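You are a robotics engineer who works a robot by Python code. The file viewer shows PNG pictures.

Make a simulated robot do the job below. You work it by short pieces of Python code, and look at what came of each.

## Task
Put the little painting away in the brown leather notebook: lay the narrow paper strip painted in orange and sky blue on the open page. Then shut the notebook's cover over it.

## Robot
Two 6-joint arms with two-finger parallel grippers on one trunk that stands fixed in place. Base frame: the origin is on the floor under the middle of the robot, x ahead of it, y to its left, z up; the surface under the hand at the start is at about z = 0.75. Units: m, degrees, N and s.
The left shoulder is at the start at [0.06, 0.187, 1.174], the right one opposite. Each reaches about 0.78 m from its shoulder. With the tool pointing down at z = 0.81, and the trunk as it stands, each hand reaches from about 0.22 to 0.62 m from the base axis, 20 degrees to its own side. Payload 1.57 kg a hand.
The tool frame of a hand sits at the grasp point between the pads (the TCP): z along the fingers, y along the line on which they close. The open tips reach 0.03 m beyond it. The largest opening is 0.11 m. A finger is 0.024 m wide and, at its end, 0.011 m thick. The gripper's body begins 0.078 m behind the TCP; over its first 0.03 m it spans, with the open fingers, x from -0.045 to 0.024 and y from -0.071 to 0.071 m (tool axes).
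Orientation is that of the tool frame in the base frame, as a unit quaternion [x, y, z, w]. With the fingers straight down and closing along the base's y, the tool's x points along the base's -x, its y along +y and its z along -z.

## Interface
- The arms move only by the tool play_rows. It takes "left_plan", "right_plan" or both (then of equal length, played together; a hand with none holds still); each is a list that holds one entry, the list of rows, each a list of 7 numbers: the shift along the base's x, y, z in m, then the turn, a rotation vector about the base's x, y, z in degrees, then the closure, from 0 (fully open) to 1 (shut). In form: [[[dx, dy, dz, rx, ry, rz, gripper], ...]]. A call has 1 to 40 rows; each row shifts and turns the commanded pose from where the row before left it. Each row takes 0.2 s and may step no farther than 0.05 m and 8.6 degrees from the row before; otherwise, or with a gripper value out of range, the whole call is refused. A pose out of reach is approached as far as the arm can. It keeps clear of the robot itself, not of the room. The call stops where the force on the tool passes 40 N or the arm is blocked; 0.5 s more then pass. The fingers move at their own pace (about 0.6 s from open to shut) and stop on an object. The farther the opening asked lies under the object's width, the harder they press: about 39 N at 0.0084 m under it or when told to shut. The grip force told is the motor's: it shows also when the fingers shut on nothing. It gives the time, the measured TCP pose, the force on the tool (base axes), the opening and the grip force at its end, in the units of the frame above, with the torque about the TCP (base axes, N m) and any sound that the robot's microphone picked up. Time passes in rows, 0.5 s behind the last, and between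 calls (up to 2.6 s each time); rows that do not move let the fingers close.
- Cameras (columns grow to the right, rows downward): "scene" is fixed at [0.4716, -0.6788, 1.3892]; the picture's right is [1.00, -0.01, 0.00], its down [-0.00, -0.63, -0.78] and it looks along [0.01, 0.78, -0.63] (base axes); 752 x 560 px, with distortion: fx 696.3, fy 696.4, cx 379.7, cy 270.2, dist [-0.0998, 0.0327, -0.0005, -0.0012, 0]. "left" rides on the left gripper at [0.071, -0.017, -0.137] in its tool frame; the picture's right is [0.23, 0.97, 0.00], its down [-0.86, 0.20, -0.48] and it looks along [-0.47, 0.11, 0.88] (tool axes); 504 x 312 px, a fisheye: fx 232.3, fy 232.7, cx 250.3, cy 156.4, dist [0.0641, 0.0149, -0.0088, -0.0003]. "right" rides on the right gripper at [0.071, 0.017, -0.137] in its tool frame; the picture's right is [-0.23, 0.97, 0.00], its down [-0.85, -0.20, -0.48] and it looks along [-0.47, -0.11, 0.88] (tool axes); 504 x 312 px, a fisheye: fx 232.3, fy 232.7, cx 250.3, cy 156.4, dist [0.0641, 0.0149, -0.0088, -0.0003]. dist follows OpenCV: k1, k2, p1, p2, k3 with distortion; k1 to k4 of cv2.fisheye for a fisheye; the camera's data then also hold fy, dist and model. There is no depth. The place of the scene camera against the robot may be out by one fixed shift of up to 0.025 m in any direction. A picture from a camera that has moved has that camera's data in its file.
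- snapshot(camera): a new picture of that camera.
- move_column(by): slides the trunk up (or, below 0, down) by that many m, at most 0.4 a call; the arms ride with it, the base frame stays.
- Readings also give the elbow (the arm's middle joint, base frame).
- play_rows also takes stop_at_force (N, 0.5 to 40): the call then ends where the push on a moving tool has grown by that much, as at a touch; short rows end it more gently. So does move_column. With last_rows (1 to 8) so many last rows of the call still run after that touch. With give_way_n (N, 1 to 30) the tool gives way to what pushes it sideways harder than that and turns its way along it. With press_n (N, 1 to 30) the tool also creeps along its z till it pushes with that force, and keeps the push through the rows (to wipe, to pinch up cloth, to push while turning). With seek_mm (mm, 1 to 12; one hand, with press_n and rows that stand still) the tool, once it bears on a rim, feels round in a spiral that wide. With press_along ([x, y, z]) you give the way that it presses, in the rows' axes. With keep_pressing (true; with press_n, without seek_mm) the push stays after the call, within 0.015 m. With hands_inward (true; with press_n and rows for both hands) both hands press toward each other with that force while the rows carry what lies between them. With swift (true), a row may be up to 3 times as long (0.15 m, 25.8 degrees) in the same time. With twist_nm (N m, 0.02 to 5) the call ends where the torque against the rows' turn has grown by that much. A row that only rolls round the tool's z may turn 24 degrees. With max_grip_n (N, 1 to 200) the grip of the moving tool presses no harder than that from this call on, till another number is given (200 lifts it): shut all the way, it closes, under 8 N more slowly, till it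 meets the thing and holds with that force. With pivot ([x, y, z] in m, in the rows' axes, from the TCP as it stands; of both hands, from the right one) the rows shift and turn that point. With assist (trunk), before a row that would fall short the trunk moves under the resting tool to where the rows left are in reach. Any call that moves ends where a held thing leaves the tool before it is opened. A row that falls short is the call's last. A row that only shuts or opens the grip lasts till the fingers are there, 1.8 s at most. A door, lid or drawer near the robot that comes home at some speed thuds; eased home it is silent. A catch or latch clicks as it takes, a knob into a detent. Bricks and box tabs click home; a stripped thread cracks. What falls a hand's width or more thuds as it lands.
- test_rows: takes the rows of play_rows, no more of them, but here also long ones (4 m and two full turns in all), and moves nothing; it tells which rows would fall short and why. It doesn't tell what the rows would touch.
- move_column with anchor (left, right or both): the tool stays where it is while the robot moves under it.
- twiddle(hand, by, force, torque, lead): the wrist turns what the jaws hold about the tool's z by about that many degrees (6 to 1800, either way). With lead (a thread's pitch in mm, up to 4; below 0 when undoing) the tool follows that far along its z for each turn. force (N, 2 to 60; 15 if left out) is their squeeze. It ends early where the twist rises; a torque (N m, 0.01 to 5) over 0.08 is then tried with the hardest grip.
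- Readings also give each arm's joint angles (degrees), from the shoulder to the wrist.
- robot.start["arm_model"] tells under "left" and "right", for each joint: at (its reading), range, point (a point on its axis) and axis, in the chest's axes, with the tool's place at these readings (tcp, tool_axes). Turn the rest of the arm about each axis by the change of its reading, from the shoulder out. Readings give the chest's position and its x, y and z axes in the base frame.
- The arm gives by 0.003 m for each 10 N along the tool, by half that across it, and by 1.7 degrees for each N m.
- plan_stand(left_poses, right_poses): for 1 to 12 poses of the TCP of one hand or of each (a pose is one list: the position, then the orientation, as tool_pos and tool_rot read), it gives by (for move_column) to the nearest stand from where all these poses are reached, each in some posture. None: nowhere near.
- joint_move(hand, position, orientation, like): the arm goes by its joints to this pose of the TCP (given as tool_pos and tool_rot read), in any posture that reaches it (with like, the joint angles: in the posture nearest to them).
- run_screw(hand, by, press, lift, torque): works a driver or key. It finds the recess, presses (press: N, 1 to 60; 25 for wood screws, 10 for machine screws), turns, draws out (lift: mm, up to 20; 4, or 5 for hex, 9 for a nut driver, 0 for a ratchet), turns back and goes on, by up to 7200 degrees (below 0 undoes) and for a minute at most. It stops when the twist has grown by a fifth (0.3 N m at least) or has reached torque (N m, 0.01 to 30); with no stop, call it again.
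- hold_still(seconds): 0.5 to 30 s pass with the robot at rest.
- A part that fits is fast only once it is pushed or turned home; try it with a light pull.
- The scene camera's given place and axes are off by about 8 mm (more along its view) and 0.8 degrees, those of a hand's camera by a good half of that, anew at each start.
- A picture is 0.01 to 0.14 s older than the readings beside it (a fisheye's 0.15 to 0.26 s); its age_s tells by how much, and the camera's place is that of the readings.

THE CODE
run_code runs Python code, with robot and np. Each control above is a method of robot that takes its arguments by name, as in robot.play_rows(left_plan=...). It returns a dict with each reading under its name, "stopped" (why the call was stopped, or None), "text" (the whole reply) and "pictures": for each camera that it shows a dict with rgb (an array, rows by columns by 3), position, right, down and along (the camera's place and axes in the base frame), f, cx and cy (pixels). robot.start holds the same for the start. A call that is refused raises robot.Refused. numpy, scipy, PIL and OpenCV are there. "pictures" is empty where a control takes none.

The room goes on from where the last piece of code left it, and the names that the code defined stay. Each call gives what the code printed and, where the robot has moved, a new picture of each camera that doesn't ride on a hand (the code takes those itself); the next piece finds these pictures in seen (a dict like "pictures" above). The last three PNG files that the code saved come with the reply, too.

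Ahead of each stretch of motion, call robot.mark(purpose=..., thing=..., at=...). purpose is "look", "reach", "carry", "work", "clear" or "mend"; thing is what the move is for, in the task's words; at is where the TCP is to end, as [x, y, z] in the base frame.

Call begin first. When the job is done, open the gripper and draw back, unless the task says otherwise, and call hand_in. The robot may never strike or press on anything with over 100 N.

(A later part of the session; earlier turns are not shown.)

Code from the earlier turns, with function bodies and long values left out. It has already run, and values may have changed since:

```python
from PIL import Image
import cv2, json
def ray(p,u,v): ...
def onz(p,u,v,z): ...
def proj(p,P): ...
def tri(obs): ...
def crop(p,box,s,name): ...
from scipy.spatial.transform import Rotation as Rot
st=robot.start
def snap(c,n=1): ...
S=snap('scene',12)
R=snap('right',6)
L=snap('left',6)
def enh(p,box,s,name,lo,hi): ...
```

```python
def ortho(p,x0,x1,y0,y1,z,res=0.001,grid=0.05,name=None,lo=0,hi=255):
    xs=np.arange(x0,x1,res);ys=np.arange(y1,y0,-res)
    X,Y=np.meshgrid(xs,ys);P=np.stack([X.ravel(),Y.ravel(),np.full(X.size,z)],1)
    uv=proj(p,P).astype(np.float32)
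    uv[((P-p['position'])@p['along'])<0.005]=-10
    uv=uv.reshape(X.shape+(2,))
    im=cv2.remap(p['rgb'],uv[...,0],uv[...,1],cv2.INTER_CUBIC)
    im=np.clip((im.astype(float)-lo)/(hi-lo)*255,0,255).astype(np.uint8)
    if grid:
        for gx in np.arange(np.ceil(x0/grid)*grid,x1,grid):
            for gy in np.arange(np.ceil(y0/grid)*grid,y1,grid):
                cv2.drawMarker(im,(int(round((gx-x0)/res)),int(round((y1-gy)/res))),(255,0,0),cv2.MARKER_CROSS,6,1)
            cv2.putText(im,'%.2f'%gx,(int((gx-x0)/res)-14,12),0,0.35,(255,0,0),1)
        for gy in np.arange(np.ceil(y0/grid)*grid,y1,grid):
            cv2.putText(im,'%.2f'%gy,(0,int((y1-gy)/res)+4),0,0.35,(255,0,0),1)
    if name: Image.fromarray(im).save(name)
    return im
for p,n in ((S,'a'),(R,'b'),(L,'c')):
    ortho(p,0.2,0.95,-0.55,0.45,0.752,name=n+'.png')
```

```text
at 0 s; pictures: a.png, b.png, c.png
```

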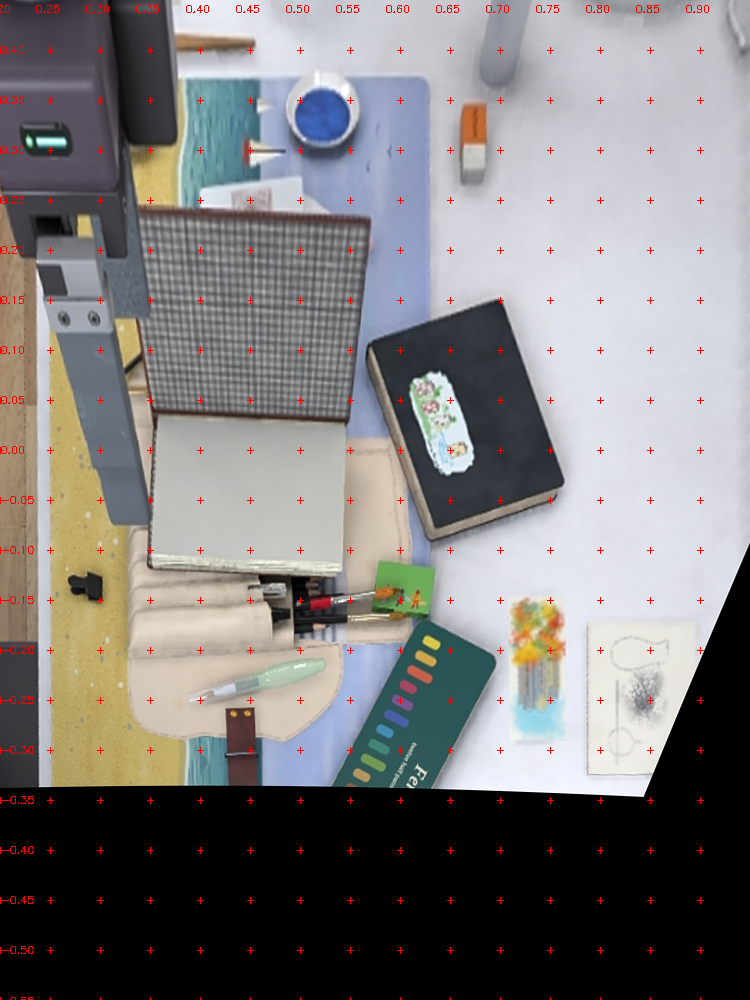

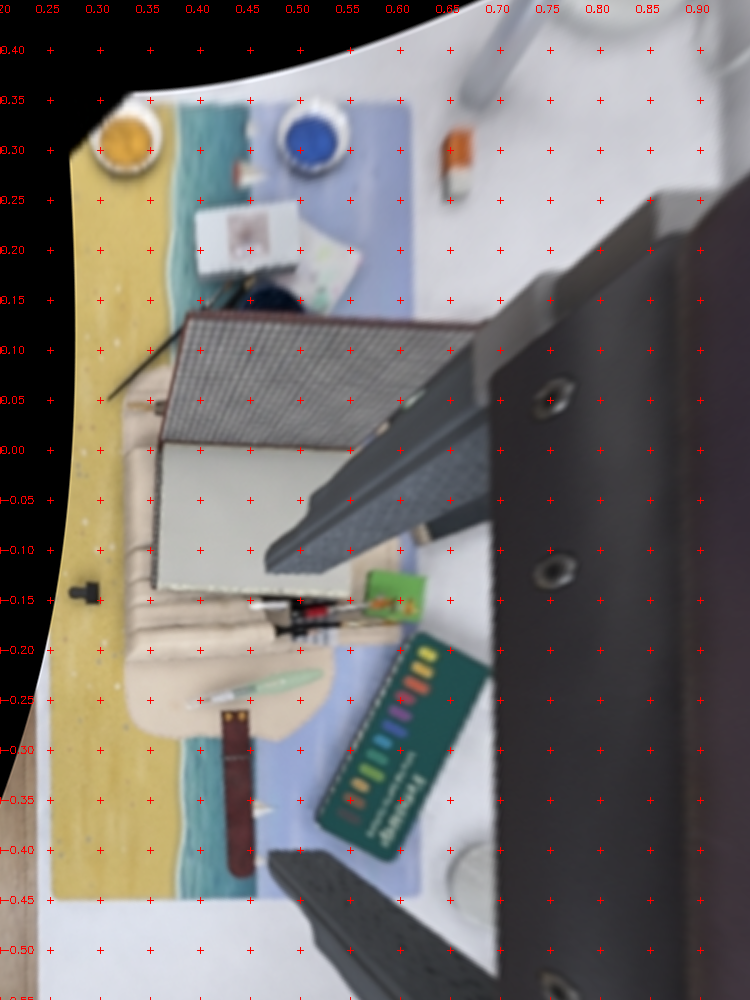

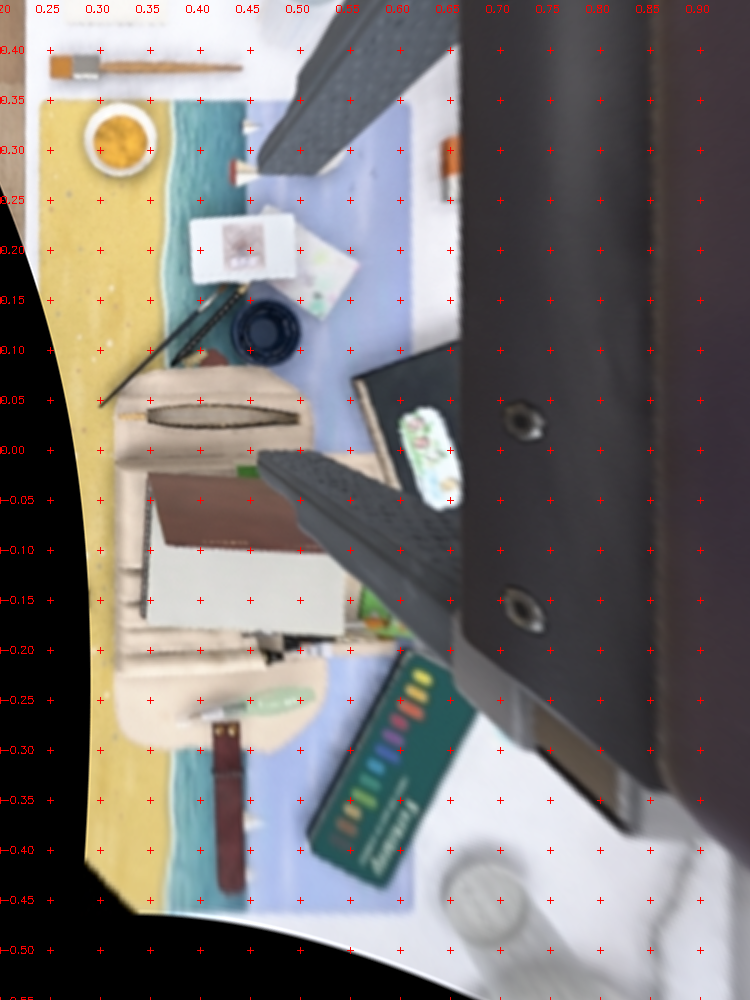

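```python
from scipy.optimize import least_squares
def tag(p,cam,r=None):
    p['cam']=cam
    return p
tag(S,'scene');tag(R,'right');tag(L,'left')
CAL={c:np.zeros(6) for c in('scene','right','left')}
def cor(p,cal=None):
    c=(cal or CAL)[p['cam']]
    M=np.stack([p['right'],p['down'],p['along']],1)
    q=dict(p);q['position']=p['position']+M@c[:3]
    M2=M@Rot.from_rotvec(c[3:]).as_matrix()
    q['right'],q['down'],q['along']=M2.T
    return q
def O(p,px,py): 
    u,v=proj(p,[0.2+px/1000,0.45-py/1000,0.752])[0]; return (p,u,v)
PT={ # name:(obs, plane offset from the table or None)
'matfr':([O(S,430,76),O(R,412,101),O(L,412,100)],0.002),
'seasky':([O(S,258,77),O(R,250,102),O(L,248,100)],0.002),
'seasand':([O(S,186,77),O(R,180,103),O(L,171,100)],0.002),
'boat':([O(S,247,152),O(R,237,174),O(L,233,172)],0.002),
'matnr':([O(R,421,899),O(L,414,913)],0.002),
'seasandn':([O(R,181,899),O(L,171,913)],0.002),
'brush':([O(R,109,399),O(L,100,406)],None),
'brush2':([O(S,255,46),O(L,242,68)],None),
'card':([O(R,363,253),O(L,361,266)],0.003),
'riv1':([O(S,234,714),O(R,228,716),O(L,219,730)],None),
'riv2':([O(S,247.5,714),O(R,242,716),O(L,233,730)],None),
'yellow':([O(S,432,643),O(R,428,654),O(L,422,676)],None),
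'pnl':([(S,277,382),(R,312,57.6),(L,101.5,31.7)],None),
'pnr':([(S,434,387.2),(R,319.3,154),(L,95,130)],None),
'pfl':([(S,292.6,307.6),(R,383.8,50.6)],None),
'ctl':([(R,438,57),(L,136.5,47)],None),
}
def toolpt(r,h,v): return np.array(r[h+'_tool_pos'])+Rot.from_quat(r[h+'_tool_rot']).apply(v)
KN=[(S,247.8,365.8,toolpt(st,'right',[.012,-.066,.03]),2.5),(S,278.6,365.8,toolpt(st,'right',[-.012,-.066,.03]),2.5),
(S,294.8,263.1,toolpt(st,'right',[-.012,.055,.03]),1.2),(S,325.1,144,toolpt(st,'left',[-.012,-.066,.03]),1.5),(S,330.7,98.4,toolpt(st,'left',[-.012,.055,.03]),1.2),
(R,185,144.5,toolpt(st,'right',[.012,-.055,.03]),1.5),(R,195.3,168.5,toolpt(st,'right',[-.012,-.055,.03]),1.5),
(R,324.3,113.3,toolpt(st,'right',[.012,.055,.03]),1.5),(R,326.3,140.5,toolpt(st,'right',[-.012,.055,.03]),1.5),
(L,180.8,105,toolpt(st,'left',[.012,-.055,.03]),1.5),(L,178.3,133,toolpt(st,'left',[-.012,-.055,.03]),1.5),
(L,324,138,toolpt(st,'left',[.012,.055,.03]),2),(L,314,163,toolpt(st,'left',[-.012,.055,.03]),2)]
ZT=[0.75,0.01]
def BA():
    global CAL,XP,zt
    names=list(PT);cams=['scene','right','left']
    x0=np.concatenate([CAL[c] for c in cams]+[[0.75]]+[tri([(cor(p),u,v) for p,u,v in PT[n][0]])[0] for n in names])
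    def res(x,verbose=False):
        cal={c:x[6*i:6*i+6] for i,c in enumerate(cams)};r=[]
        r+=list(cal['scene']/np.array([.015]*3+[np.radians(.7)]*3))
        for c in cams[1:]: r+=list(cal[c]/np.array([.004,.004,.006]+[np.radians(.45)]*3))
        r.append((x[18]-ZT[0])/ZT[1])
        cc={}
        def C(p):
            if id(p) not in cc: cc[id(p)]=cor(p,cal)
            return cc[id(p)]
        for i,n in enumerate(names):
            X=x[19+3*i:22+3*i];e=[]
            for p,u,v in PT[n][0]: e+=list(proj(C(p),X)[0]-[u,v])
            r+=list(np.array(e)/0.7)
            if PT[n][1] is not None: r.append((X[2]-x[18]-PT[n][1])/0.0008)
            if verbose: print(n,X,np.round(e,1))
        for p,u,v,X,s in KN:
            e=proj(C(p),X)[0]-[u,v];r+=list(e/s)
            if verbose: print(' kn',p['cam'],e.round(1),end=';')
        return np.array(r)
    s=least_squares(res,x0,x_scale=0.01,loss='soft_l1',f_scale=2)
    res(s.x,True)
    CAL={c:s.x[6*i:6*i+6] for i,c in enumerate(cams)};zt=s.x[18]
    XP={n:s.x[19+3*i:22+3*i] for i,n in enumerate(names)}
    print('\nzt',zt,{c:(v[:3].round(4),np.degrees(v[3:]).round(2)) for c,v in CAL.items()})
BA()
Sc=cor(S)
for n,(u,v) in dict(a=(575.1,407.4),b=(621.5,405.7),c=(659.5,511.8),d=(606.8,514.2)).items():
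    print(n,onz(Sc,u,v,zt+0.0005))
ortho(Sc,0.3,0.9,-0.36,0.05,zt,res=0.0005,name='a.png');
```

```text
matfr [0.611 0.345 0.755] [-0.5  0.   0.1  0.5 -0.1  0.4]
seasky [0.4475 0.3444 0.7555] [ 0.8  0.2  0.2 -0.   0.2 -0.9]
seasand [0.3762 0.3452 0.7552] [-0.4  0.2  0.4 -0.7 -0.4  1.1]
boat [0.4349 0.2739 0.755 ] [-0.3 -0.1  0.5  0.3 -0.3  0. ]
matnr [ 0.6089 -0.4482  0.7552] [ 0.2  0.1 -0.3 -0.2]
seasandn [ 0.3726 -0.4469  0.7553] [ 0.   0.1  0.  -0.2]
brush [0.3047 0.046  0.7574] [ 0.  -0.2 -0.   0.1]
brush2 [0.4436 0.3767 0.7544] [ 0.1 -0.1 -0.  -0.2]
card [0.5575 0.1837 0.7567] [-1.9  0.4  1.  -0.3]
riv1 [ 0.4202 -0.2678  0.7563] [-0.3 -0.  -0.2  0.3  0.3  0.3]
riv2 [ 0.4335 -0.268   0.7565] [-0.  -0.1 -0.3  0.   0.2  0.1]
yellow [ 0.6092 -0.2083  0.7664] [ 0.  -0.  -0.  -0.1 -0.  -0. ]
pnl [ 0.3468 -0.1406  0.7875] [ 0.3  0.3  0.7 -0.5 -0.5 -0.1]
pnr [ 0.5213 -0.1521  0.7897] [-0.  -0.  -0.   0.3  0.1 -0.3]
pfl [ 0.3537 -0.0151  0.7872] [ 0.3 -0.2 -0.3 -0.4]
ctl [ 0.35   -0.0122  0.9169] [ 0.   0.2  0.  -0.1]
 kn scene [-0.1 -0.1]; kn scene [ 1.5 -0.3]; kn scene [-1.4  0.6]; kn scene [ 1.1 -0.8]; kn scene [ 0.3 -0.5]; kn right [ 0.9 -0.7]; kn right [0.7 0.2]; kn right [-1.3 -0.8]; kn right [-0.3 -0.2]; kn left [0. 0.]; kn left [-0.6  1.7]; kn left [ 0.1 -1.4]; kn left [-0.4 -0.1];
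zt 0.7532558263391532 {'scene': (array([-0.0149,  0.0052,  0.02  ]), array([-0.19,  0.09,  0.27])), 'right': (array([-0.0052, -0.0055, -0.0004]), array([0.07, 0.16, 0.54])), 'left': (array([-0.0016,  0.0007,  0.0073]), array([0.01, 0.13, 0.14]))}
a [ 0.6854 -0.1547  0.7538]
b [ 0.7402 -0.1538  0.7538]
c [ 0.7418 -0.2926  0.7538]
d [ 0.6872 -0.2931  0.7538]
at 0 s; pictures: a.png
```

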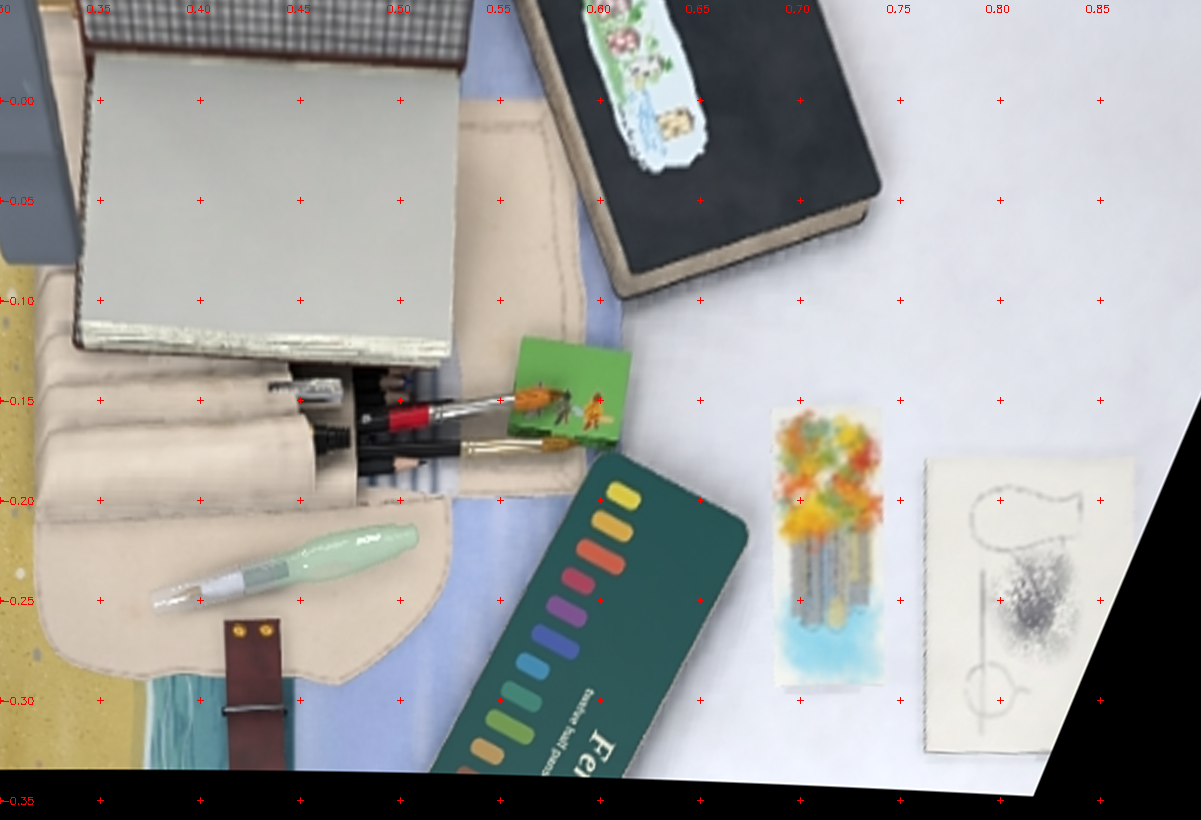

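```python
R0=Rot.from_quat([0,1,0,0]); TIP=np.array([0.012,0,0.03])
def ori(psi,th): return Rot.from_euler('z',psi,degrees=True)*Rot.from_euler('y',-th,degrees=True)*R0
def tcp(tip,Q): return np.array(tip)-Q.apply(TIP)
AM=st['arm_model']
def fk(h,q):
    m=AM[h];Rm=Rot.identity();t=np.zeros(3);js=[]
    for i in range(7):
        p=np.array(m['point'][i]);a=np.array(m['axis'][i]);js.append(Rm.apply(p)+t)
        if np.linalg.norm(a)==0: continue
        Ri=Rot.from_rotvec(a*np.radians(q[i]-m['at'][i]))
        t=t+Rm.apply(p-Ri.apply(p));Rm=Rm*Ri
    return Rm.apply(m['tcp'])+t,Rm*Rot.from_matrix(np.array(m['tool_axes']).T),np.array(js)
def ik(h,P,Q,cz,q0):
    c=np.array([0.001,-0.0004,cz]);idx=[0,1,3,4,5,6];rg=np.array(AM[h]['range'])[idx]
    def f(x):
        q=np.zeros(7);q[idx]=x;p,r,_=fk(h,q);return np.r_[(p+c-P)*1000,np.degrees((r*Q.inv()).as_rotvec())*3]
    s=least_squares(f,np.clip(np.array(q0)[idx],rg[:,0]+.01,rg[:,1]-.01),bounds=(rg[:,0],rg[:,1]));q=np.zeros(7);q[idx]=s.x
    return q,np.linalg.norm(s.fun),fk(h,q)[2]+c
OB=dict(tin=[(0.601,-0.182),(0.672,-0.2225),(0.58,-0.40),(0.51,-0.36)],green=[(0.56,-0.125),(0.615,-0.13),(0.609,-0.178),(0.555,-0.17)],
 black=[(0.61,-0.101),(0.738,-0.06),(0.68,0.12),(0.55,0.08)],sheet=[(0.762,-0.178),(0.867,-0.178),(0.867,-0.326),(0.762,-0.326)])
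def strip(c,b):
    u=np.array([np.cos(np.radians(b)),np.sin(np.radians(b))]);v=np.array([-u[1],u[0]])
    return np.array([c[:2]+a*0.07*u+d*0.0275*v for a,d in((1,1),(1,-1),(-1,-1),(-1,1))])
def pd(A,B):
    A=np.float32(A)*1000;B=np.float32(B)*1000
    return min([-cv2.pointPolygonTest(A,tuple(map(float,p)),True) for p in B]+[-cv2.pointPolygonTest(B,tuple(map(float,p)),True) for p in A])
c0=np.array([0.7137,-0.2235]);c1=np.array([0.727,-0.15]);c2=np.array([0.698,-0.135])
q=AM['right']['at']
for s in np.linspace(0,1,9):
    c=(1-s)**2*c0+2*s*(1-s)*c1+s*s*c2;k=s**1.3
    Q=ori(36-58*k,42-9*s);q,e,js=ik('right',tcp([*c,0.755],Q),Q,0.955,q)
    print(round(s,2),c,{n:round(pd(strip(c,90.7-58*k),o)) for n,o in OB.items()},q.round(0),round(e,1),js[5])
for tip,ps,th in (([*c2,0.753],32,30),([0.6,-0.13,0.85],18,30),([0.5,-0.11,0.83],4,30),([0.437,-0.104,0.79],-3.7,30)):
    Q=ori(ps,th);q,e,js=ik('right',tcp(tip,Q),Q,0.955,q);print(q.round(0),round(e,1),js[3],js[5])
Q=ori(36,42)
print(robot.plan_stand(right_poses=[list(tcp([*c0,0.755],Q))+list(Q.as_quat()),list(tcp([*c2,0.753],ori(32,30)))+list(ori(32,30).as_quat()),list(tcp([0.437,-0.104,0.79],ori(-3.7,30)))+list(ori(-3.7,30).as_quat())])['text'])
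```

```text
0.0 [ 0.7137 -0.2235] {'tin': 14, 'green': 73, 'black': 73, 'sheet': 20} [ 15.  72.   0.  36.  42.  51. -72.] 0.0 [ 0.5731 -0.3256  0.9659]
0.12 [ 0.7164 -0.206 ] {'tin': 16, 'green': 78, 'black': 57, 'sheet': 17} [ 12.  69.   0.  43.  40.  45. -67.] 0.0 [ 0.5727 -0.2962  0.9692]
0.25 [ 0.7177 -0.1904] {'tin': 13, 'green': 82, 'black': 43, 'sheet': 14} [  9.  65.   0.  49.  37.  37. -59.] 0.0 [ 0.5696 -0.264   0.9725]
0.38 [ 0.7177 -0.1766] {'tin': 4, 'green': 77, 'black': 31, 'sheet': 16} [  5.  62.   0.  54.  30.  31. -46.] 0.0 [ 0.5662 -0.2311  0.9757]
0.5 [ 0.7164 -0.1646] {'tin': 0, 'green': 66, 'black': 22, 'sheet': 20} [  1.  61.   0.  57.  19.  27. -28.] 0.0 [ 0.5634 -0.1984  0.9789]
0.62 [ 0.7138 -0.1545] {'tin': 10, 'green': 51, 'black': 16, 'sheet': 26} [-2. 60.  0. 57.  3. 26. -4.] 0.0 [ 0.562  -0.1665  0.9819]
0.75 [ 0.7099 -0.1462] {'tin': 13, 'green': 36, 'black': 12, 'sheet': 33} [ -6.  61.   0.  56. -11.  29.  18.] 0.0 [ 0.5624 -0.1361  0.9849]
0.88 [ 0.7046 -0.1397] {'tin': 13, 'green': 23, 'black': 12, 'sheet': 39} [ -9.  62.   0.  52. -21.  36.  35.] 0.0 [ 0.5649 -0.108   0.9877]
1.0 [ 0.698 -0.135] {'tin': 14, 'green': 12, 'black': 15, 'sheet': 43} [-12.  65.   0.  45. -26.  44.  48.] 0.0 [ 0.5695 -0.0831  0.9905]
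[  2.  70.   0.  34.  20.  52. -43.] 0.0 [ 0.3391 -0.1949  1.0233] [ 0.591  -0.2018  0.9954]
[ -2.  33.   0.  85.  14.  34. -25.] 0.0 [ 0.2417 -0.1793  1.1781] [ 0.48   -0.169   1.0924]
[-12.  17.   0. 116. -14.  18.  20.] 0.0 [ 0.1721 -0.1627  1.2191] [ 0.3742 -0.1188  1.0724]
[-20.  14.   0. 133. -65.  13.  86.] 0.0 [ 0.1555 -0.1523  1.2244] [ 0.3112 -0.0959  1.0324]
by: None
at 0 s; pictures: scene
```

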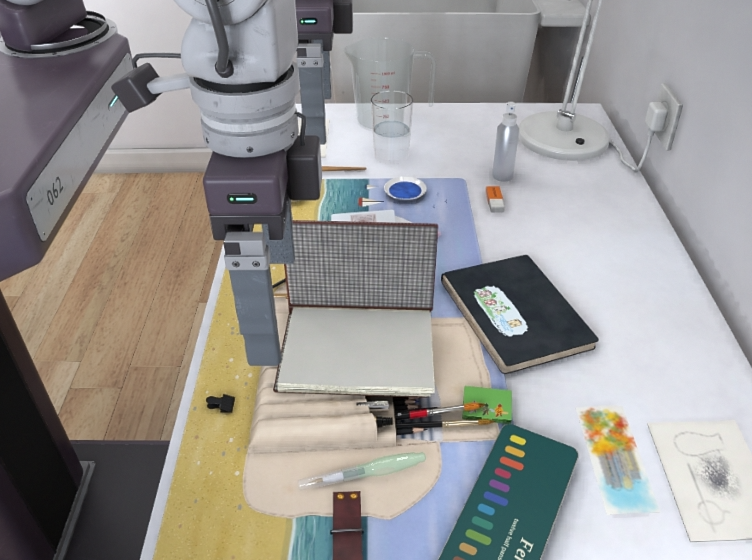

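```python
def pose(tip,ps,th):
    Q=ori(ps,th);return [float(a) for a in list(tcp(tip,Q))+list(Q.as_quat())]
for n,tip,ps,ths in (('press',[*c0,0.755],36,(38,42,46,50)),('end',[*c2,0.755],-22,(30,33,38)),('grasp',[*c2,0.753],32,(27,30,33,36,40)),('place',[0.437,-0.104,0.79],-3.7,(27,30,35))):
    for th in ths:
        print(n,th,robot.plan_stand(right_poses=[pose(tip,ps,th)])['text'])
```

```text
press 38 by: None
press 42 by: None
press 46 by: None
press 50 by: None
end 30 by: None
end 33 by: None
end 38 by: -0.2
grasp 27 by: None
grasp 30 by: None
grasp 33 by: None
grasp 36 by: -0.2
grasp 40 by: -0.2
place 27 by: 0.0
place 30 by: 0.0
place 35 by: 0.0
at 0 s; pictures: scene
```

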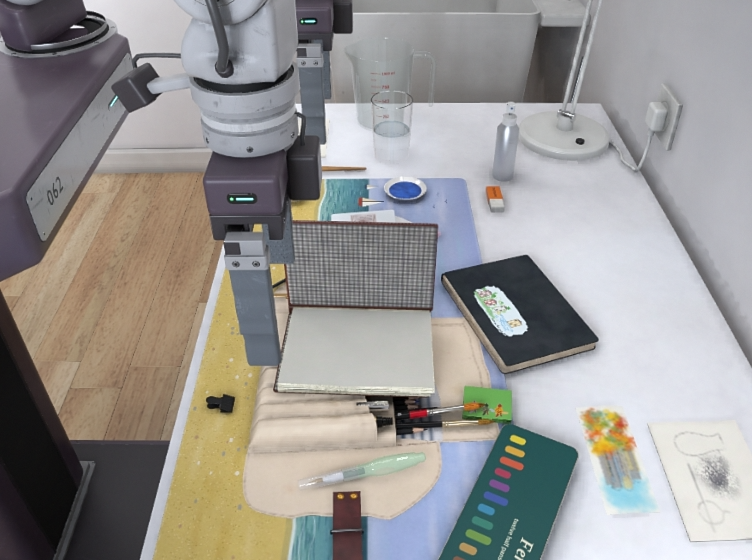

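```python
cur=dict(st)
def trow(P,Q,h='right',g=0.5,P0=None,Q0=None):
    P0=np.array(cur[h+'_tool_pos']) if P0 is None else P0;Q0=Rot.from_quat(cur[h+'_tool_rot']) if Q0 is None else Q0
    return [float(a) for a in list(P-P0)+list(np.degrees((Q*Q0.inv()).as_rotvec()))+[g]]
for n,tip,ps,ths in (('press',[*c0,0.755],36,(38,42,46)),('end',[*c2,0.755],-22,(30,33)),('grasp',[*c2,0.753],32,(27,30,33))):
    for th in ths:
        Q=ori(ps,th);P=tcp(tip,Q)+[0,0,0.21]
        print(n,th,ik('right',P,Q,1.1735,AM['right']['at'])[:2],robot.test_rows(right_plan=[[trow(P,Q)]])['text'])
```

```text
press 38 (array([ 13.8214,  81.9705,   0.    ,  14.2505,  32.4142,  61.3007,
       -59.9537]), np.float64(0.20091776251113308)) every row is in reach
press 42 (array([ 15.0703,  73.1162,   0.    ,  35.7656,  42.507 ,  50.3818,
       -72.9254]), np.float64(1.6562282220651188e-13)) every row is in reach
press 46 (array([ 16.2867,  70.5899,   0.    ,  44.1353,  51.7978,  46.3914,
       -83.1758]), np.float64(1.6836024576245549e-12)) every row is in reach
end 30 (array([-10.8085,  69.8028,   0.    ,  35.5536, -20.4705,  50.6639,
        42.4946]), np.float64(9.606208825139572e-14)) every row is in reach
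end 33 (array([-11.5551,  65.7702,   0.    ,  45.6662, -26.0253,  43.2464,
        48.6733]), np.float64(2.1926663830160797e-13)) every row is in reach
grasp 27 (array([  0.7969,  79.4676,   0.    ,  14.248 ,  15.9027,  63.6617,
       -36.9653]), np.float64(1.4552066711359422)) right hand would fall short: row 1 (row 1: the arm is stretched; short by 0.005 m and 1.0 degrees; the last pose is in reach with the trunk moved by 0.05 m; with assist the robot looks for a place from which the rows are in reach)
grasp 30 (array([  1.5615,  70.348 ,   0.    ,  34.8802,  20.8355,  51.0491,
       -43.3329]), np.float64(9.714654895518757e-14)) every row is in reach
grasp 33 (array([  2.3209,  66.2584,   0.    ,  45.1262,  26.4476,  43.6208,
       -49.5969]), np.float64(4.109618318538239e-13)) every row is in reach
at 0 s; pictures: scene
```

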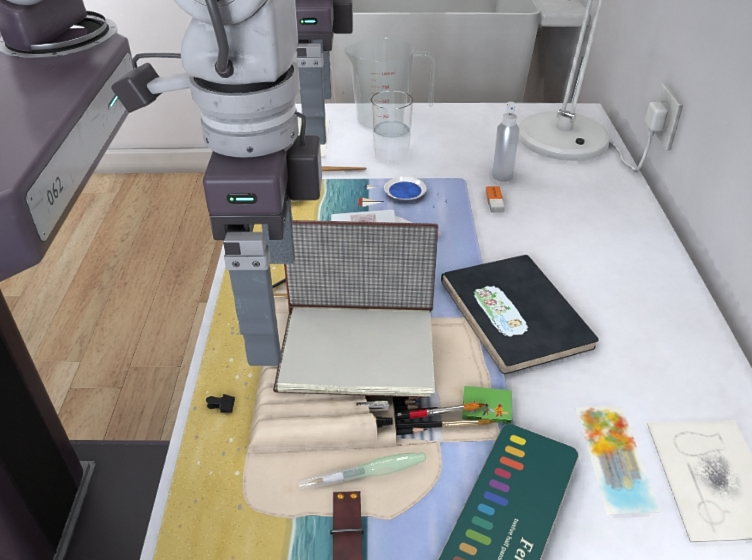

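```python
def state(h='right'):
    P=np.array(cur[h+'_tool_pos']);Q=Rot.from_quat(cur[h+'_tool_rot']);y=Q.apply([0,1,0]);z=Q.apply([0,0,1])
    psi=np.degrees(np.arctan2(-y[0],y[1]));u=np.array([np.cos(np.radians(psi)),np.sin(np.radians(psi)),0])
    return P+Q.apply(TIP),psi,np.degrees(np.arctan2(z@u,-z[2])),np.degrees(np.arcsin(y[2]))
def upd(r,h='right'):
    cur.update({k:v for k,v in r.items() if k!='pictures'})
    t,ps,th,ro=state(h)
    extra=[l for l in r['text'].split('\n') if not l.startswith(('left_','right_','chest axes','trunk travel'))]
    print('tip',t,'psi %.1f th %.1f roll %.2f'%(ps,th,ro),'F',cur[h+'_wrist_force'],'T',cur[h+'_torque'],'w',cur[h+'_gripper_width'],'gf',cur[h+'_finger_force'],'q',cur[h+'_joint angles'],'stopped',r['stopped'],extra)
    return r
def rows_from(poses,h='right',P0=None,Q0=None):
    P0=np.array(cur[h+'_tool_pos']) if P0 is None else P0;Q0=Rot.from_quat(cur[h+'_tool_rot']) if Q0 is None else Q0
    out=[]
    for P,Q,g in poses:
        out.append(trow(P,Q,h,g,P0,Q0));P0,Q0=P,Q
    return out
def ease(n):
    t=np.arange(1,n+1)/n;return t*t*(3-2*t)
def line(tip,ps,th,g0,g1,n,via=None,h='right'):
    t0,p0,h0,_=state(h);tip=np.array(tip,float);out=[]
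    for s in ease(n):
        Q=ori(p0+(ps-p0)*s,h0+(th-h0)*s)
        t=t0+(tip-t0)*s if via is None else (1-s)**2*t0+2*s*(1-s)*np.array(via)+s*s*tip
        out.append((tcp(t,Q),Q,g0+(g1-g0)*s))
    return rows_from(out,h)
rows=line([*c0,1.005],36,43,0,0.5,13)
print(np.abs(np.array(rows)).max(0),robot.test_rows(right_plan=[rows])['text'])
robot.mark(purpose='reach',thing='narrow paper strip painted in orange and sky blue',at=pose([*c0,0.755],36,43)[:3])
upd(robot.play_rows(right_plan=[rows]))
R1=tag(snap('right',4),'right');st1=dict(cur)
crop(R1,(0,0,504,312),3,'a.png')
```

```text
[0.0378 0.0022 0.0014 1.9724 4.7214 4.1299 0.5   ] every row is in reach
tip [ 0.714  -0.2224  1.0069] psi 35.8 th 42.9 roll 0.07 F [0.0, -0.6, -0.5] T [-0.04, 0.0, -0.01] w 0.0559 gf 0.1 q [15.2, 66.8, 0.0, 39.8, 42.6, 51.5, -71.6] stopped None ['time: 3.6', "right joints allow a turn about the tool's z of: [240.0, -100.0]", 'chest position: [0.0024, -0.0014, 1.1741]']
at 4 s; pictures: scene, a.png
```

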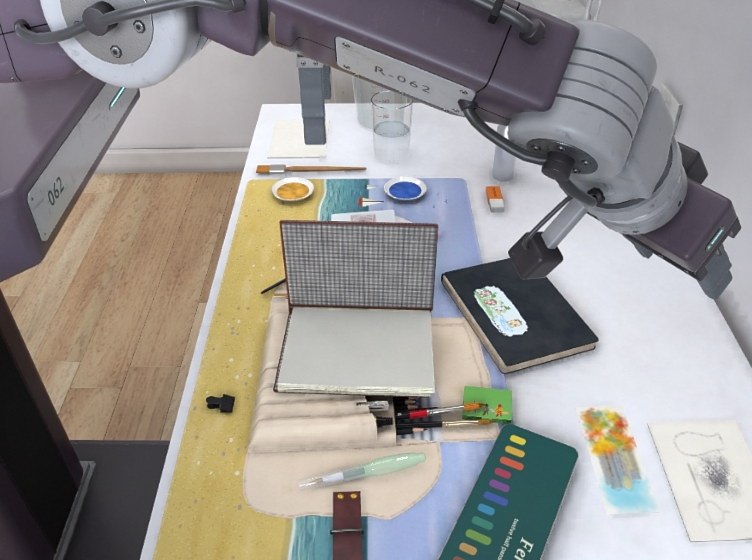

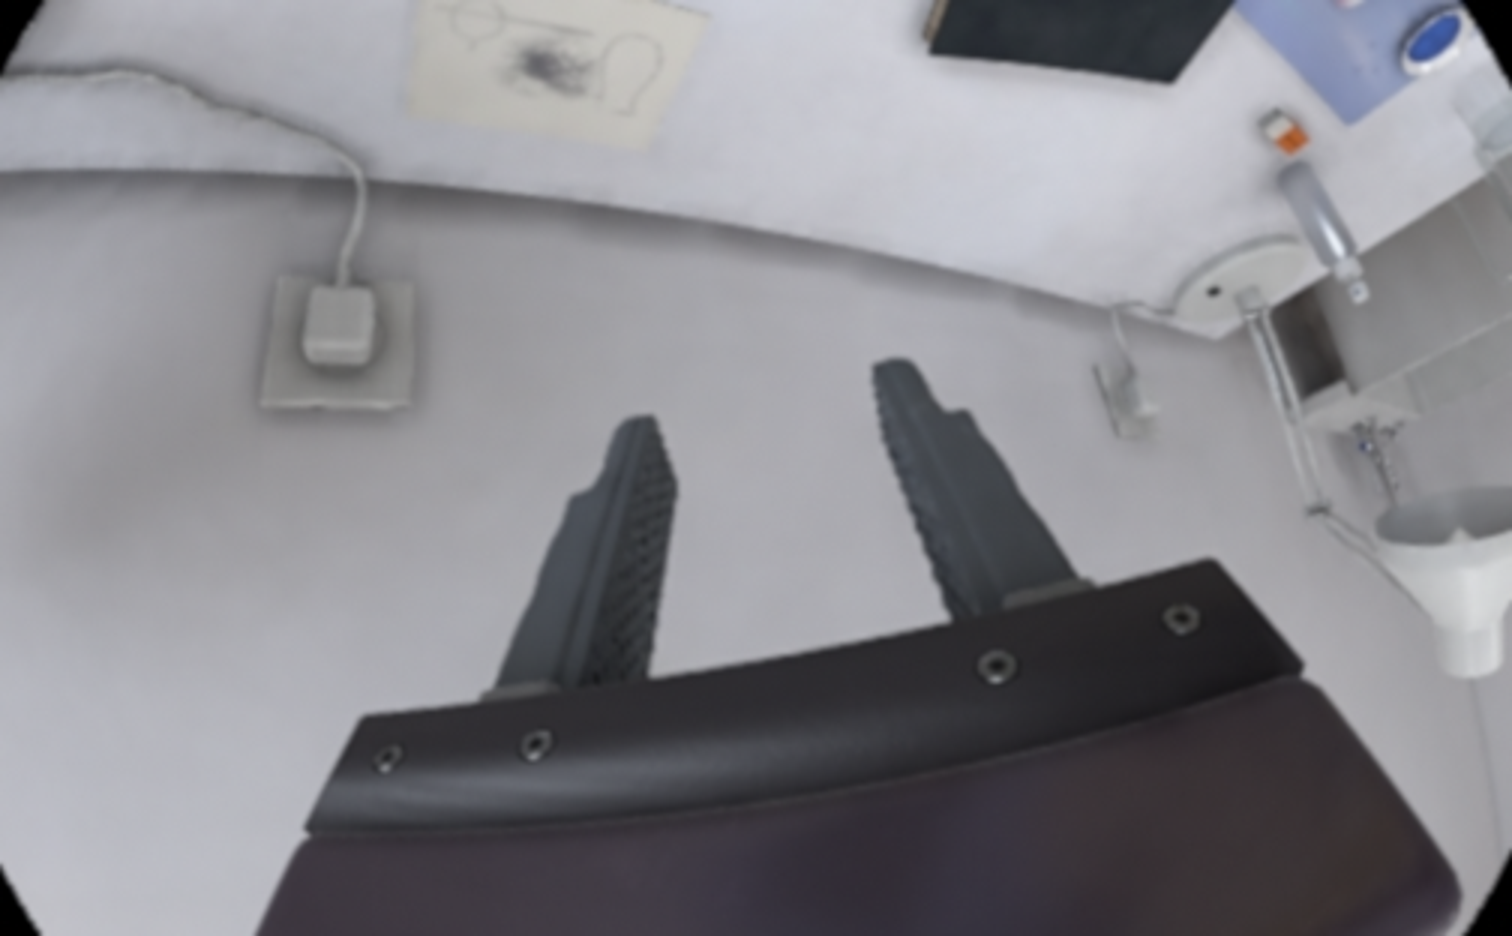

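```python
S1=tag(snap('scene',3),'scene')
upd(robot.move_column(by=-0.215,anchor='left'))
print(cur['left_tool_pos'],cur['left_joint angles'])
R2=tag(snap('right',6),'right');S2=tag(snap('scene',4),'scene');st2=dict(cur)
crop(R2,(0,0,504,312),3,'a.png')
crop(S2,(480,330,720,560),5,'b.png')
ortho(cor(R2),0.6,0.9,-0.36,-0.02,zt,res=0.0004,name='c.png');
```

```text
tip [ 0.7148 -0.2231  0.791 ] psi 35.7 th 42.9 roll 0.01 F [0.1, -0.3, -0.7] T [-0.02, 0.02, 0.03] w 0.0559 gf 0.1 q [15.2, 67.2, 0.0, 39.1, 42.4, 51.7, -71.4] stopped None ['time: 7.3', 'chest position: [0.0018, -0.0009, 0.959]']
[0.3909, 0.1125, 1.0148] [-12.6, 10.5, 0.0, 81.7, 0.0, 87.7, 12.6]
at 7 s; pictures: scene, a.png, b.png, c.png
```

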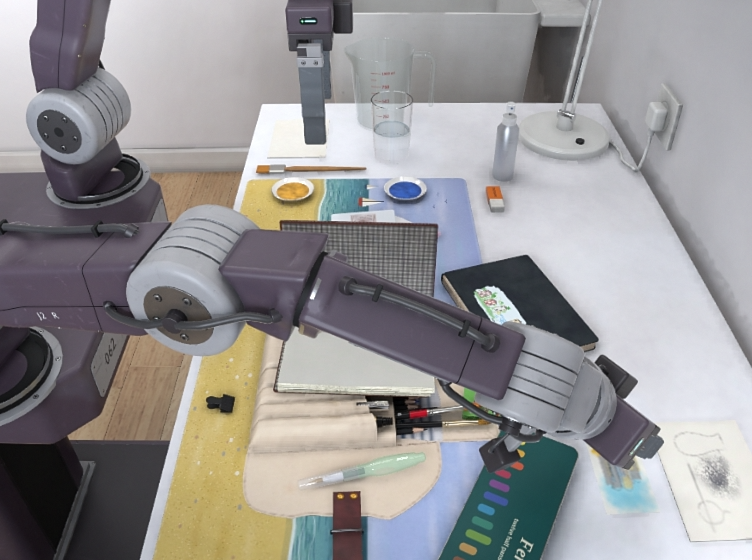

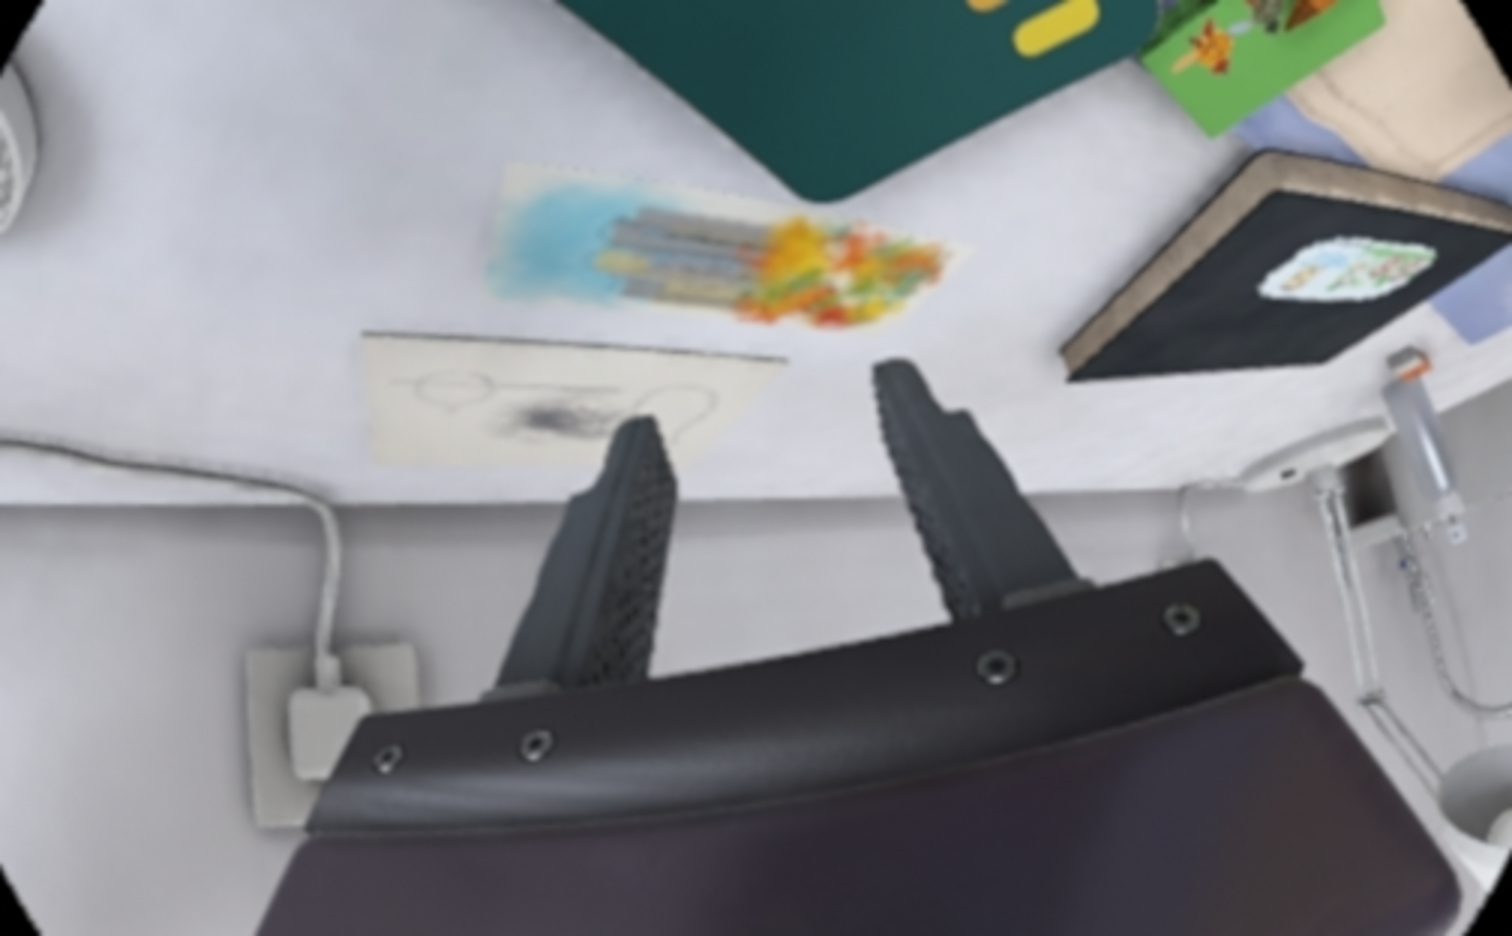

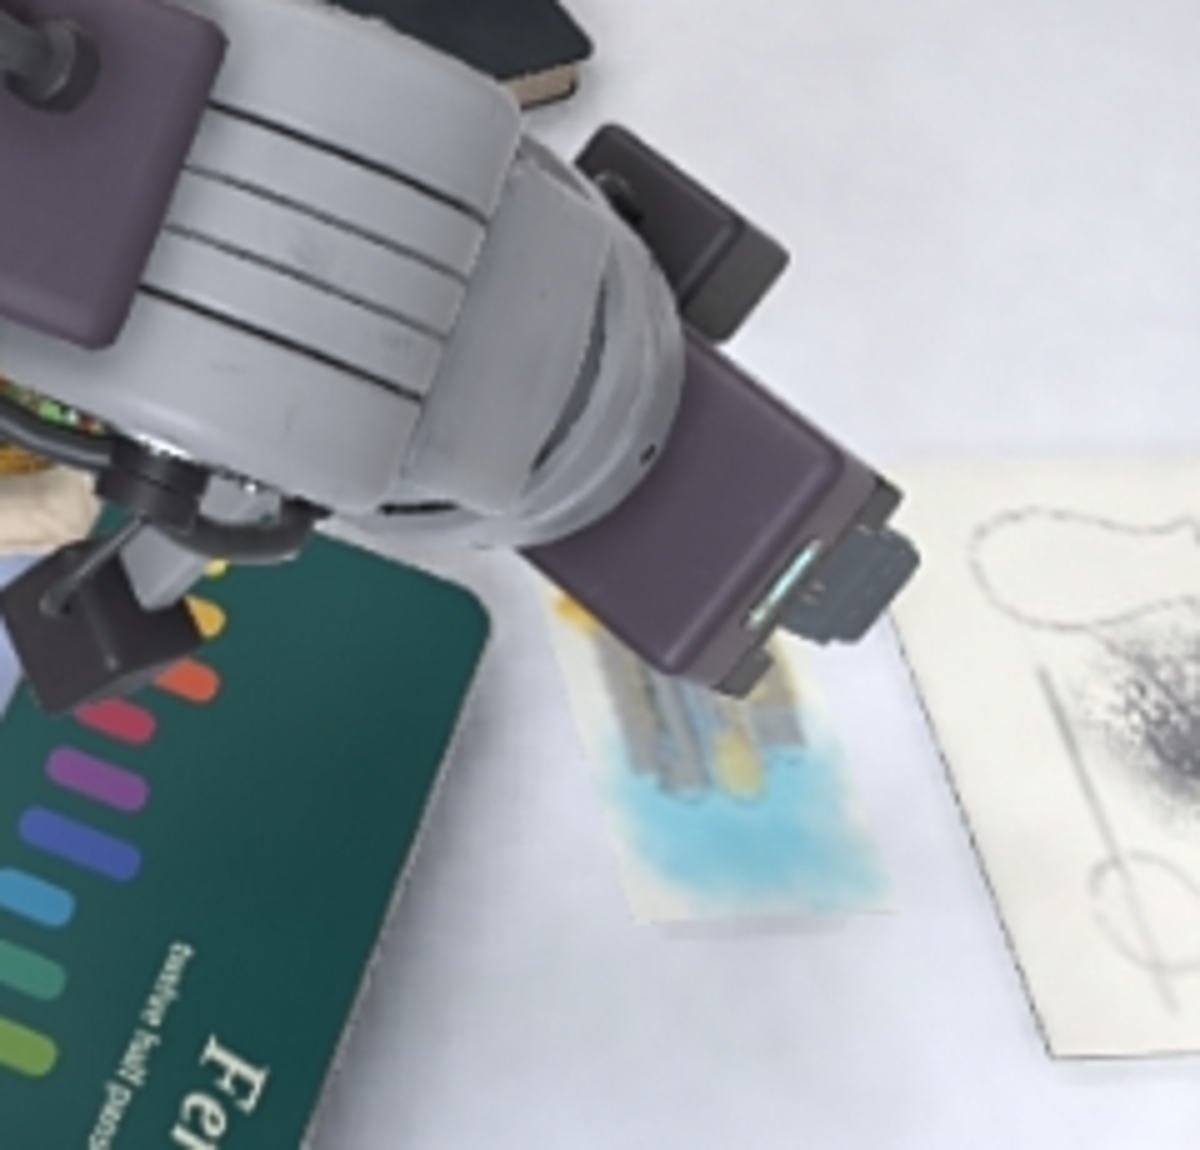

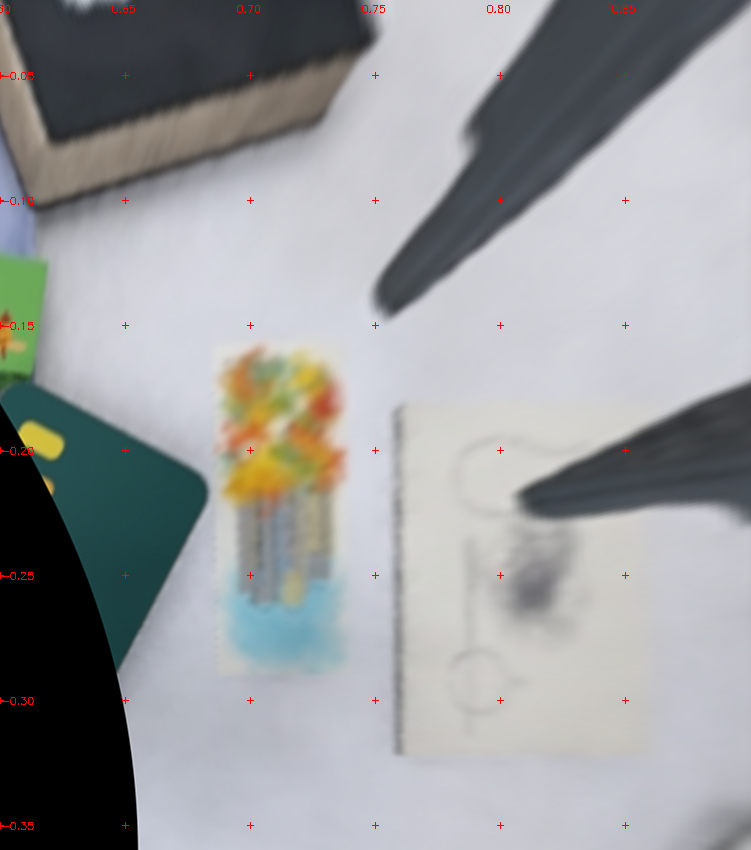

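```python
R2c=cor(R2);z_=zt
def O2(px,py): 
    u,v=proj(R2c,[0.6+px*0.0004,-0.02-py*0.0004,z_])[0];return (R2,u,v)
def X3(p,X,Y): return (p,X/3-0.5,Y/3-0.5)
PT.update({'sa':([(S,575.1,407.4),O2(215,347)],0.0005),'sb':([(S,621.5,405.7),O2(344,344)],0.0005),'sc':([(S,659.5,511.8),O2(348,672)],0.0005),'sd':([(S,606.8,514.2),O2(218,675)],0.0005),
'sh1':([(S,646.8,422.7),X3(R2,789,360),X3(R1,712,14)],0.001),'sh2':([(S,689.7,540.8),X3(R2,362,332)],0.001),'sh3':([(S,735,419.5),X3(R1,646,150)],0.001),
'yel2':([(S,627,481.7),O2(293,587)],None),'red':([(S,621,424.3),O2(325,405)],None),
'gr':([(S,511.7,388.7),X3(R2,1212,139)],None),'bk':([(S,598.5,339.7),X3(R2,1066,382),X3(R1,928,54)],None),'bk2':([(S,527,254),X3(R2,1328,361),X3(R1,1173,84)],None)})
PT['yellow'][0].append(X3(R2,1056,27));PT['matfr'][0].append(X3(R1,1348,128))
KN+= [(R2,*X3(R2,655,412)[1:],toolpt(st2,'right',[.012,-.028,.03]),1.0),(R2,*X3(R2,871,361)[1:],toolpt(st2,'right',[.012,.028,.03]),1.0),
(S2,480+925/5-.5,330+562/5-.5,toolpt(st2,'right',[-.012,-.039,.03]),2)]
BA()
a=ortho(cor(R2),0.66,0.78,-0.32,-0.13,zt+0.0005,res=0.0002,grid=0.02,lo=120);b=ortho(cor(S),0.66,0.78,-0.32,-0.13,zt+0.0005,res=0.0002,grid=0.02,lo=120)
Image.fromarray(np.hstack([a,b])).save('a.png')
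enh(R2,(140,35,340,130),7,'b.png',150,230)
```

```text
matfr [0.6146 0.3521 0.7491] [-0.1  0.1 -0.   0.5  0.1  0.1  0.3 -0.1]
seasky [0.4487 0.3504 0.7494] [ 0.8  0.1  0.1 -0.1  0.2 -0.9]
seasand [0.3765 0.3507 0.7491] [-0.5  0.1  0.3 -0.7 -0.5  1.3]
boat [0.4361 0.2787 0.7491] [-0.2  0.1  0.3  0.2 -0.1  0.1]
matnr [ 0.6163 -0.4534  0.7492] [ 0.  -0.1 -0.1  0. ]
seasandn [ 0.376  -0.4525  0.7493] [-0.1  0.3  0.3 -0.2]
brush [0.3049 0.046  0.7552] [ 0.  -0.2 -0.1  0.2]
brush2 [0.4447 0.3839 0.7475] [ 0.1 -0.1 -0.  -0.2]
card [0.5612 0.1874 0.7506] [-2.5  0.5  1.2 -0.4]
riv1 [ 0.4223 -0.2688  0.7546] [-0.2  0.  -0.   0.2  0.2  0.2]
riv2 [ 0.4357 -0.2689  0.7547] [ 0.  -0.  -0.1 -0.   0.1  0. ]
yellow [ 0.6125 -0.2081  0.7656] [-0.1 -0.3  0.3  0.  -0.2  0.2 -0.2 -0.1]
pnl [ 0.348  -0.1413  0.7858] [ 0.3  0.3  0.7 -0.4 -0.4 -0.2]
pnr [ 0.5236 -0.152   0.7884] [-0.1  0.1  0.1  0.4  0.1 -0.2]
pfl [ 0.3546 -0.0145  0.7844] [ 0.3 -0.2 -0.3 -0.3]
ctl [ 0.3503 -0.0125  0.9165] [ 0.   0.3  0.  -0.2]
sa [ 0.6919 -0.1508  0.7478] [ 0.7  0.5  0.7 -0.2]
sb [ 0.7472 -0.1492  0.7477] [0.2 0.3 0.3 0. ]
sc [ 0.7496 -0.2886  0.7475] [ 0.  -0.5 -0.4 -0.1]
sd [ 0.6939 -0.2898  0.7477] [ 0.1 -0.3 -0.2 -0.2]
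sh1 [ 0.7696 -0.1749  0.7479] [-0.1  0.2  0.5  0.4 -0.5  0.1]
sh2 [ 0.7698 -0.3233  0.7481] [-0.1  0.2  0.1  0.2]
sh3 [ 0.8763 -0.1738  0.7483] [-0.1  0.3  0.3  0.3]
yel2 [ 0.7248 -0.2528  0.7485] [ 0. -0. -0. -0.]
red [ 0.7391 -0.1757  0.7478] [-0.1 -0.2 -0.2 -0.1]
gr [ 0.6193 -0.1249  0.7534] [-0.2 -0.  -0.1  0.1]
bk [ 0.7414 -0.0517  0.7602] [ 0.2  0.   0.2 -0.   0.  -0.2]
bk2 [0.6793 0.1259 0.7596] [-0.7 -0.1 -1.1  0.5  0.2 -0.3]
 kn scene [-0.3 -0.2]; kn scene [ 1.  -0.2]; kn scene [-1.7  0.8]; kn scene [ 1.  -0.9]; kn scene [ 0.4 -1. ]; kn right [ 1.4 -2.3]; kn right [ 1.1 -1.4]; kn right [-1.1 -1.8]; kn right [-0.2 -1.1]; kn left [ 0.2 -0. ]; kn left [-0.6  1.5]; kn left [-0.7 -1.1]; kn left [-1.2 -0. ]; kn right [0.2 0.3]; kn right [-0.9  1.6]; kn scene [-0.  -1.1];
zt 0.7472085346625523 {'scene': (array([-0.0155,  0.0013,  0.0159]), array([-0.5 ,  0.22, -0.06])), 'right': (array([-0.0053, -0.005 , -0.001 ]), array([-0.11,  0.11,  0.31])), 'left': (array([-0.0021,  0.0004,  0.0063]), array([-0.11,  0.39, -0.06]))}
at 7 s; pictures: a.png, b.png
```

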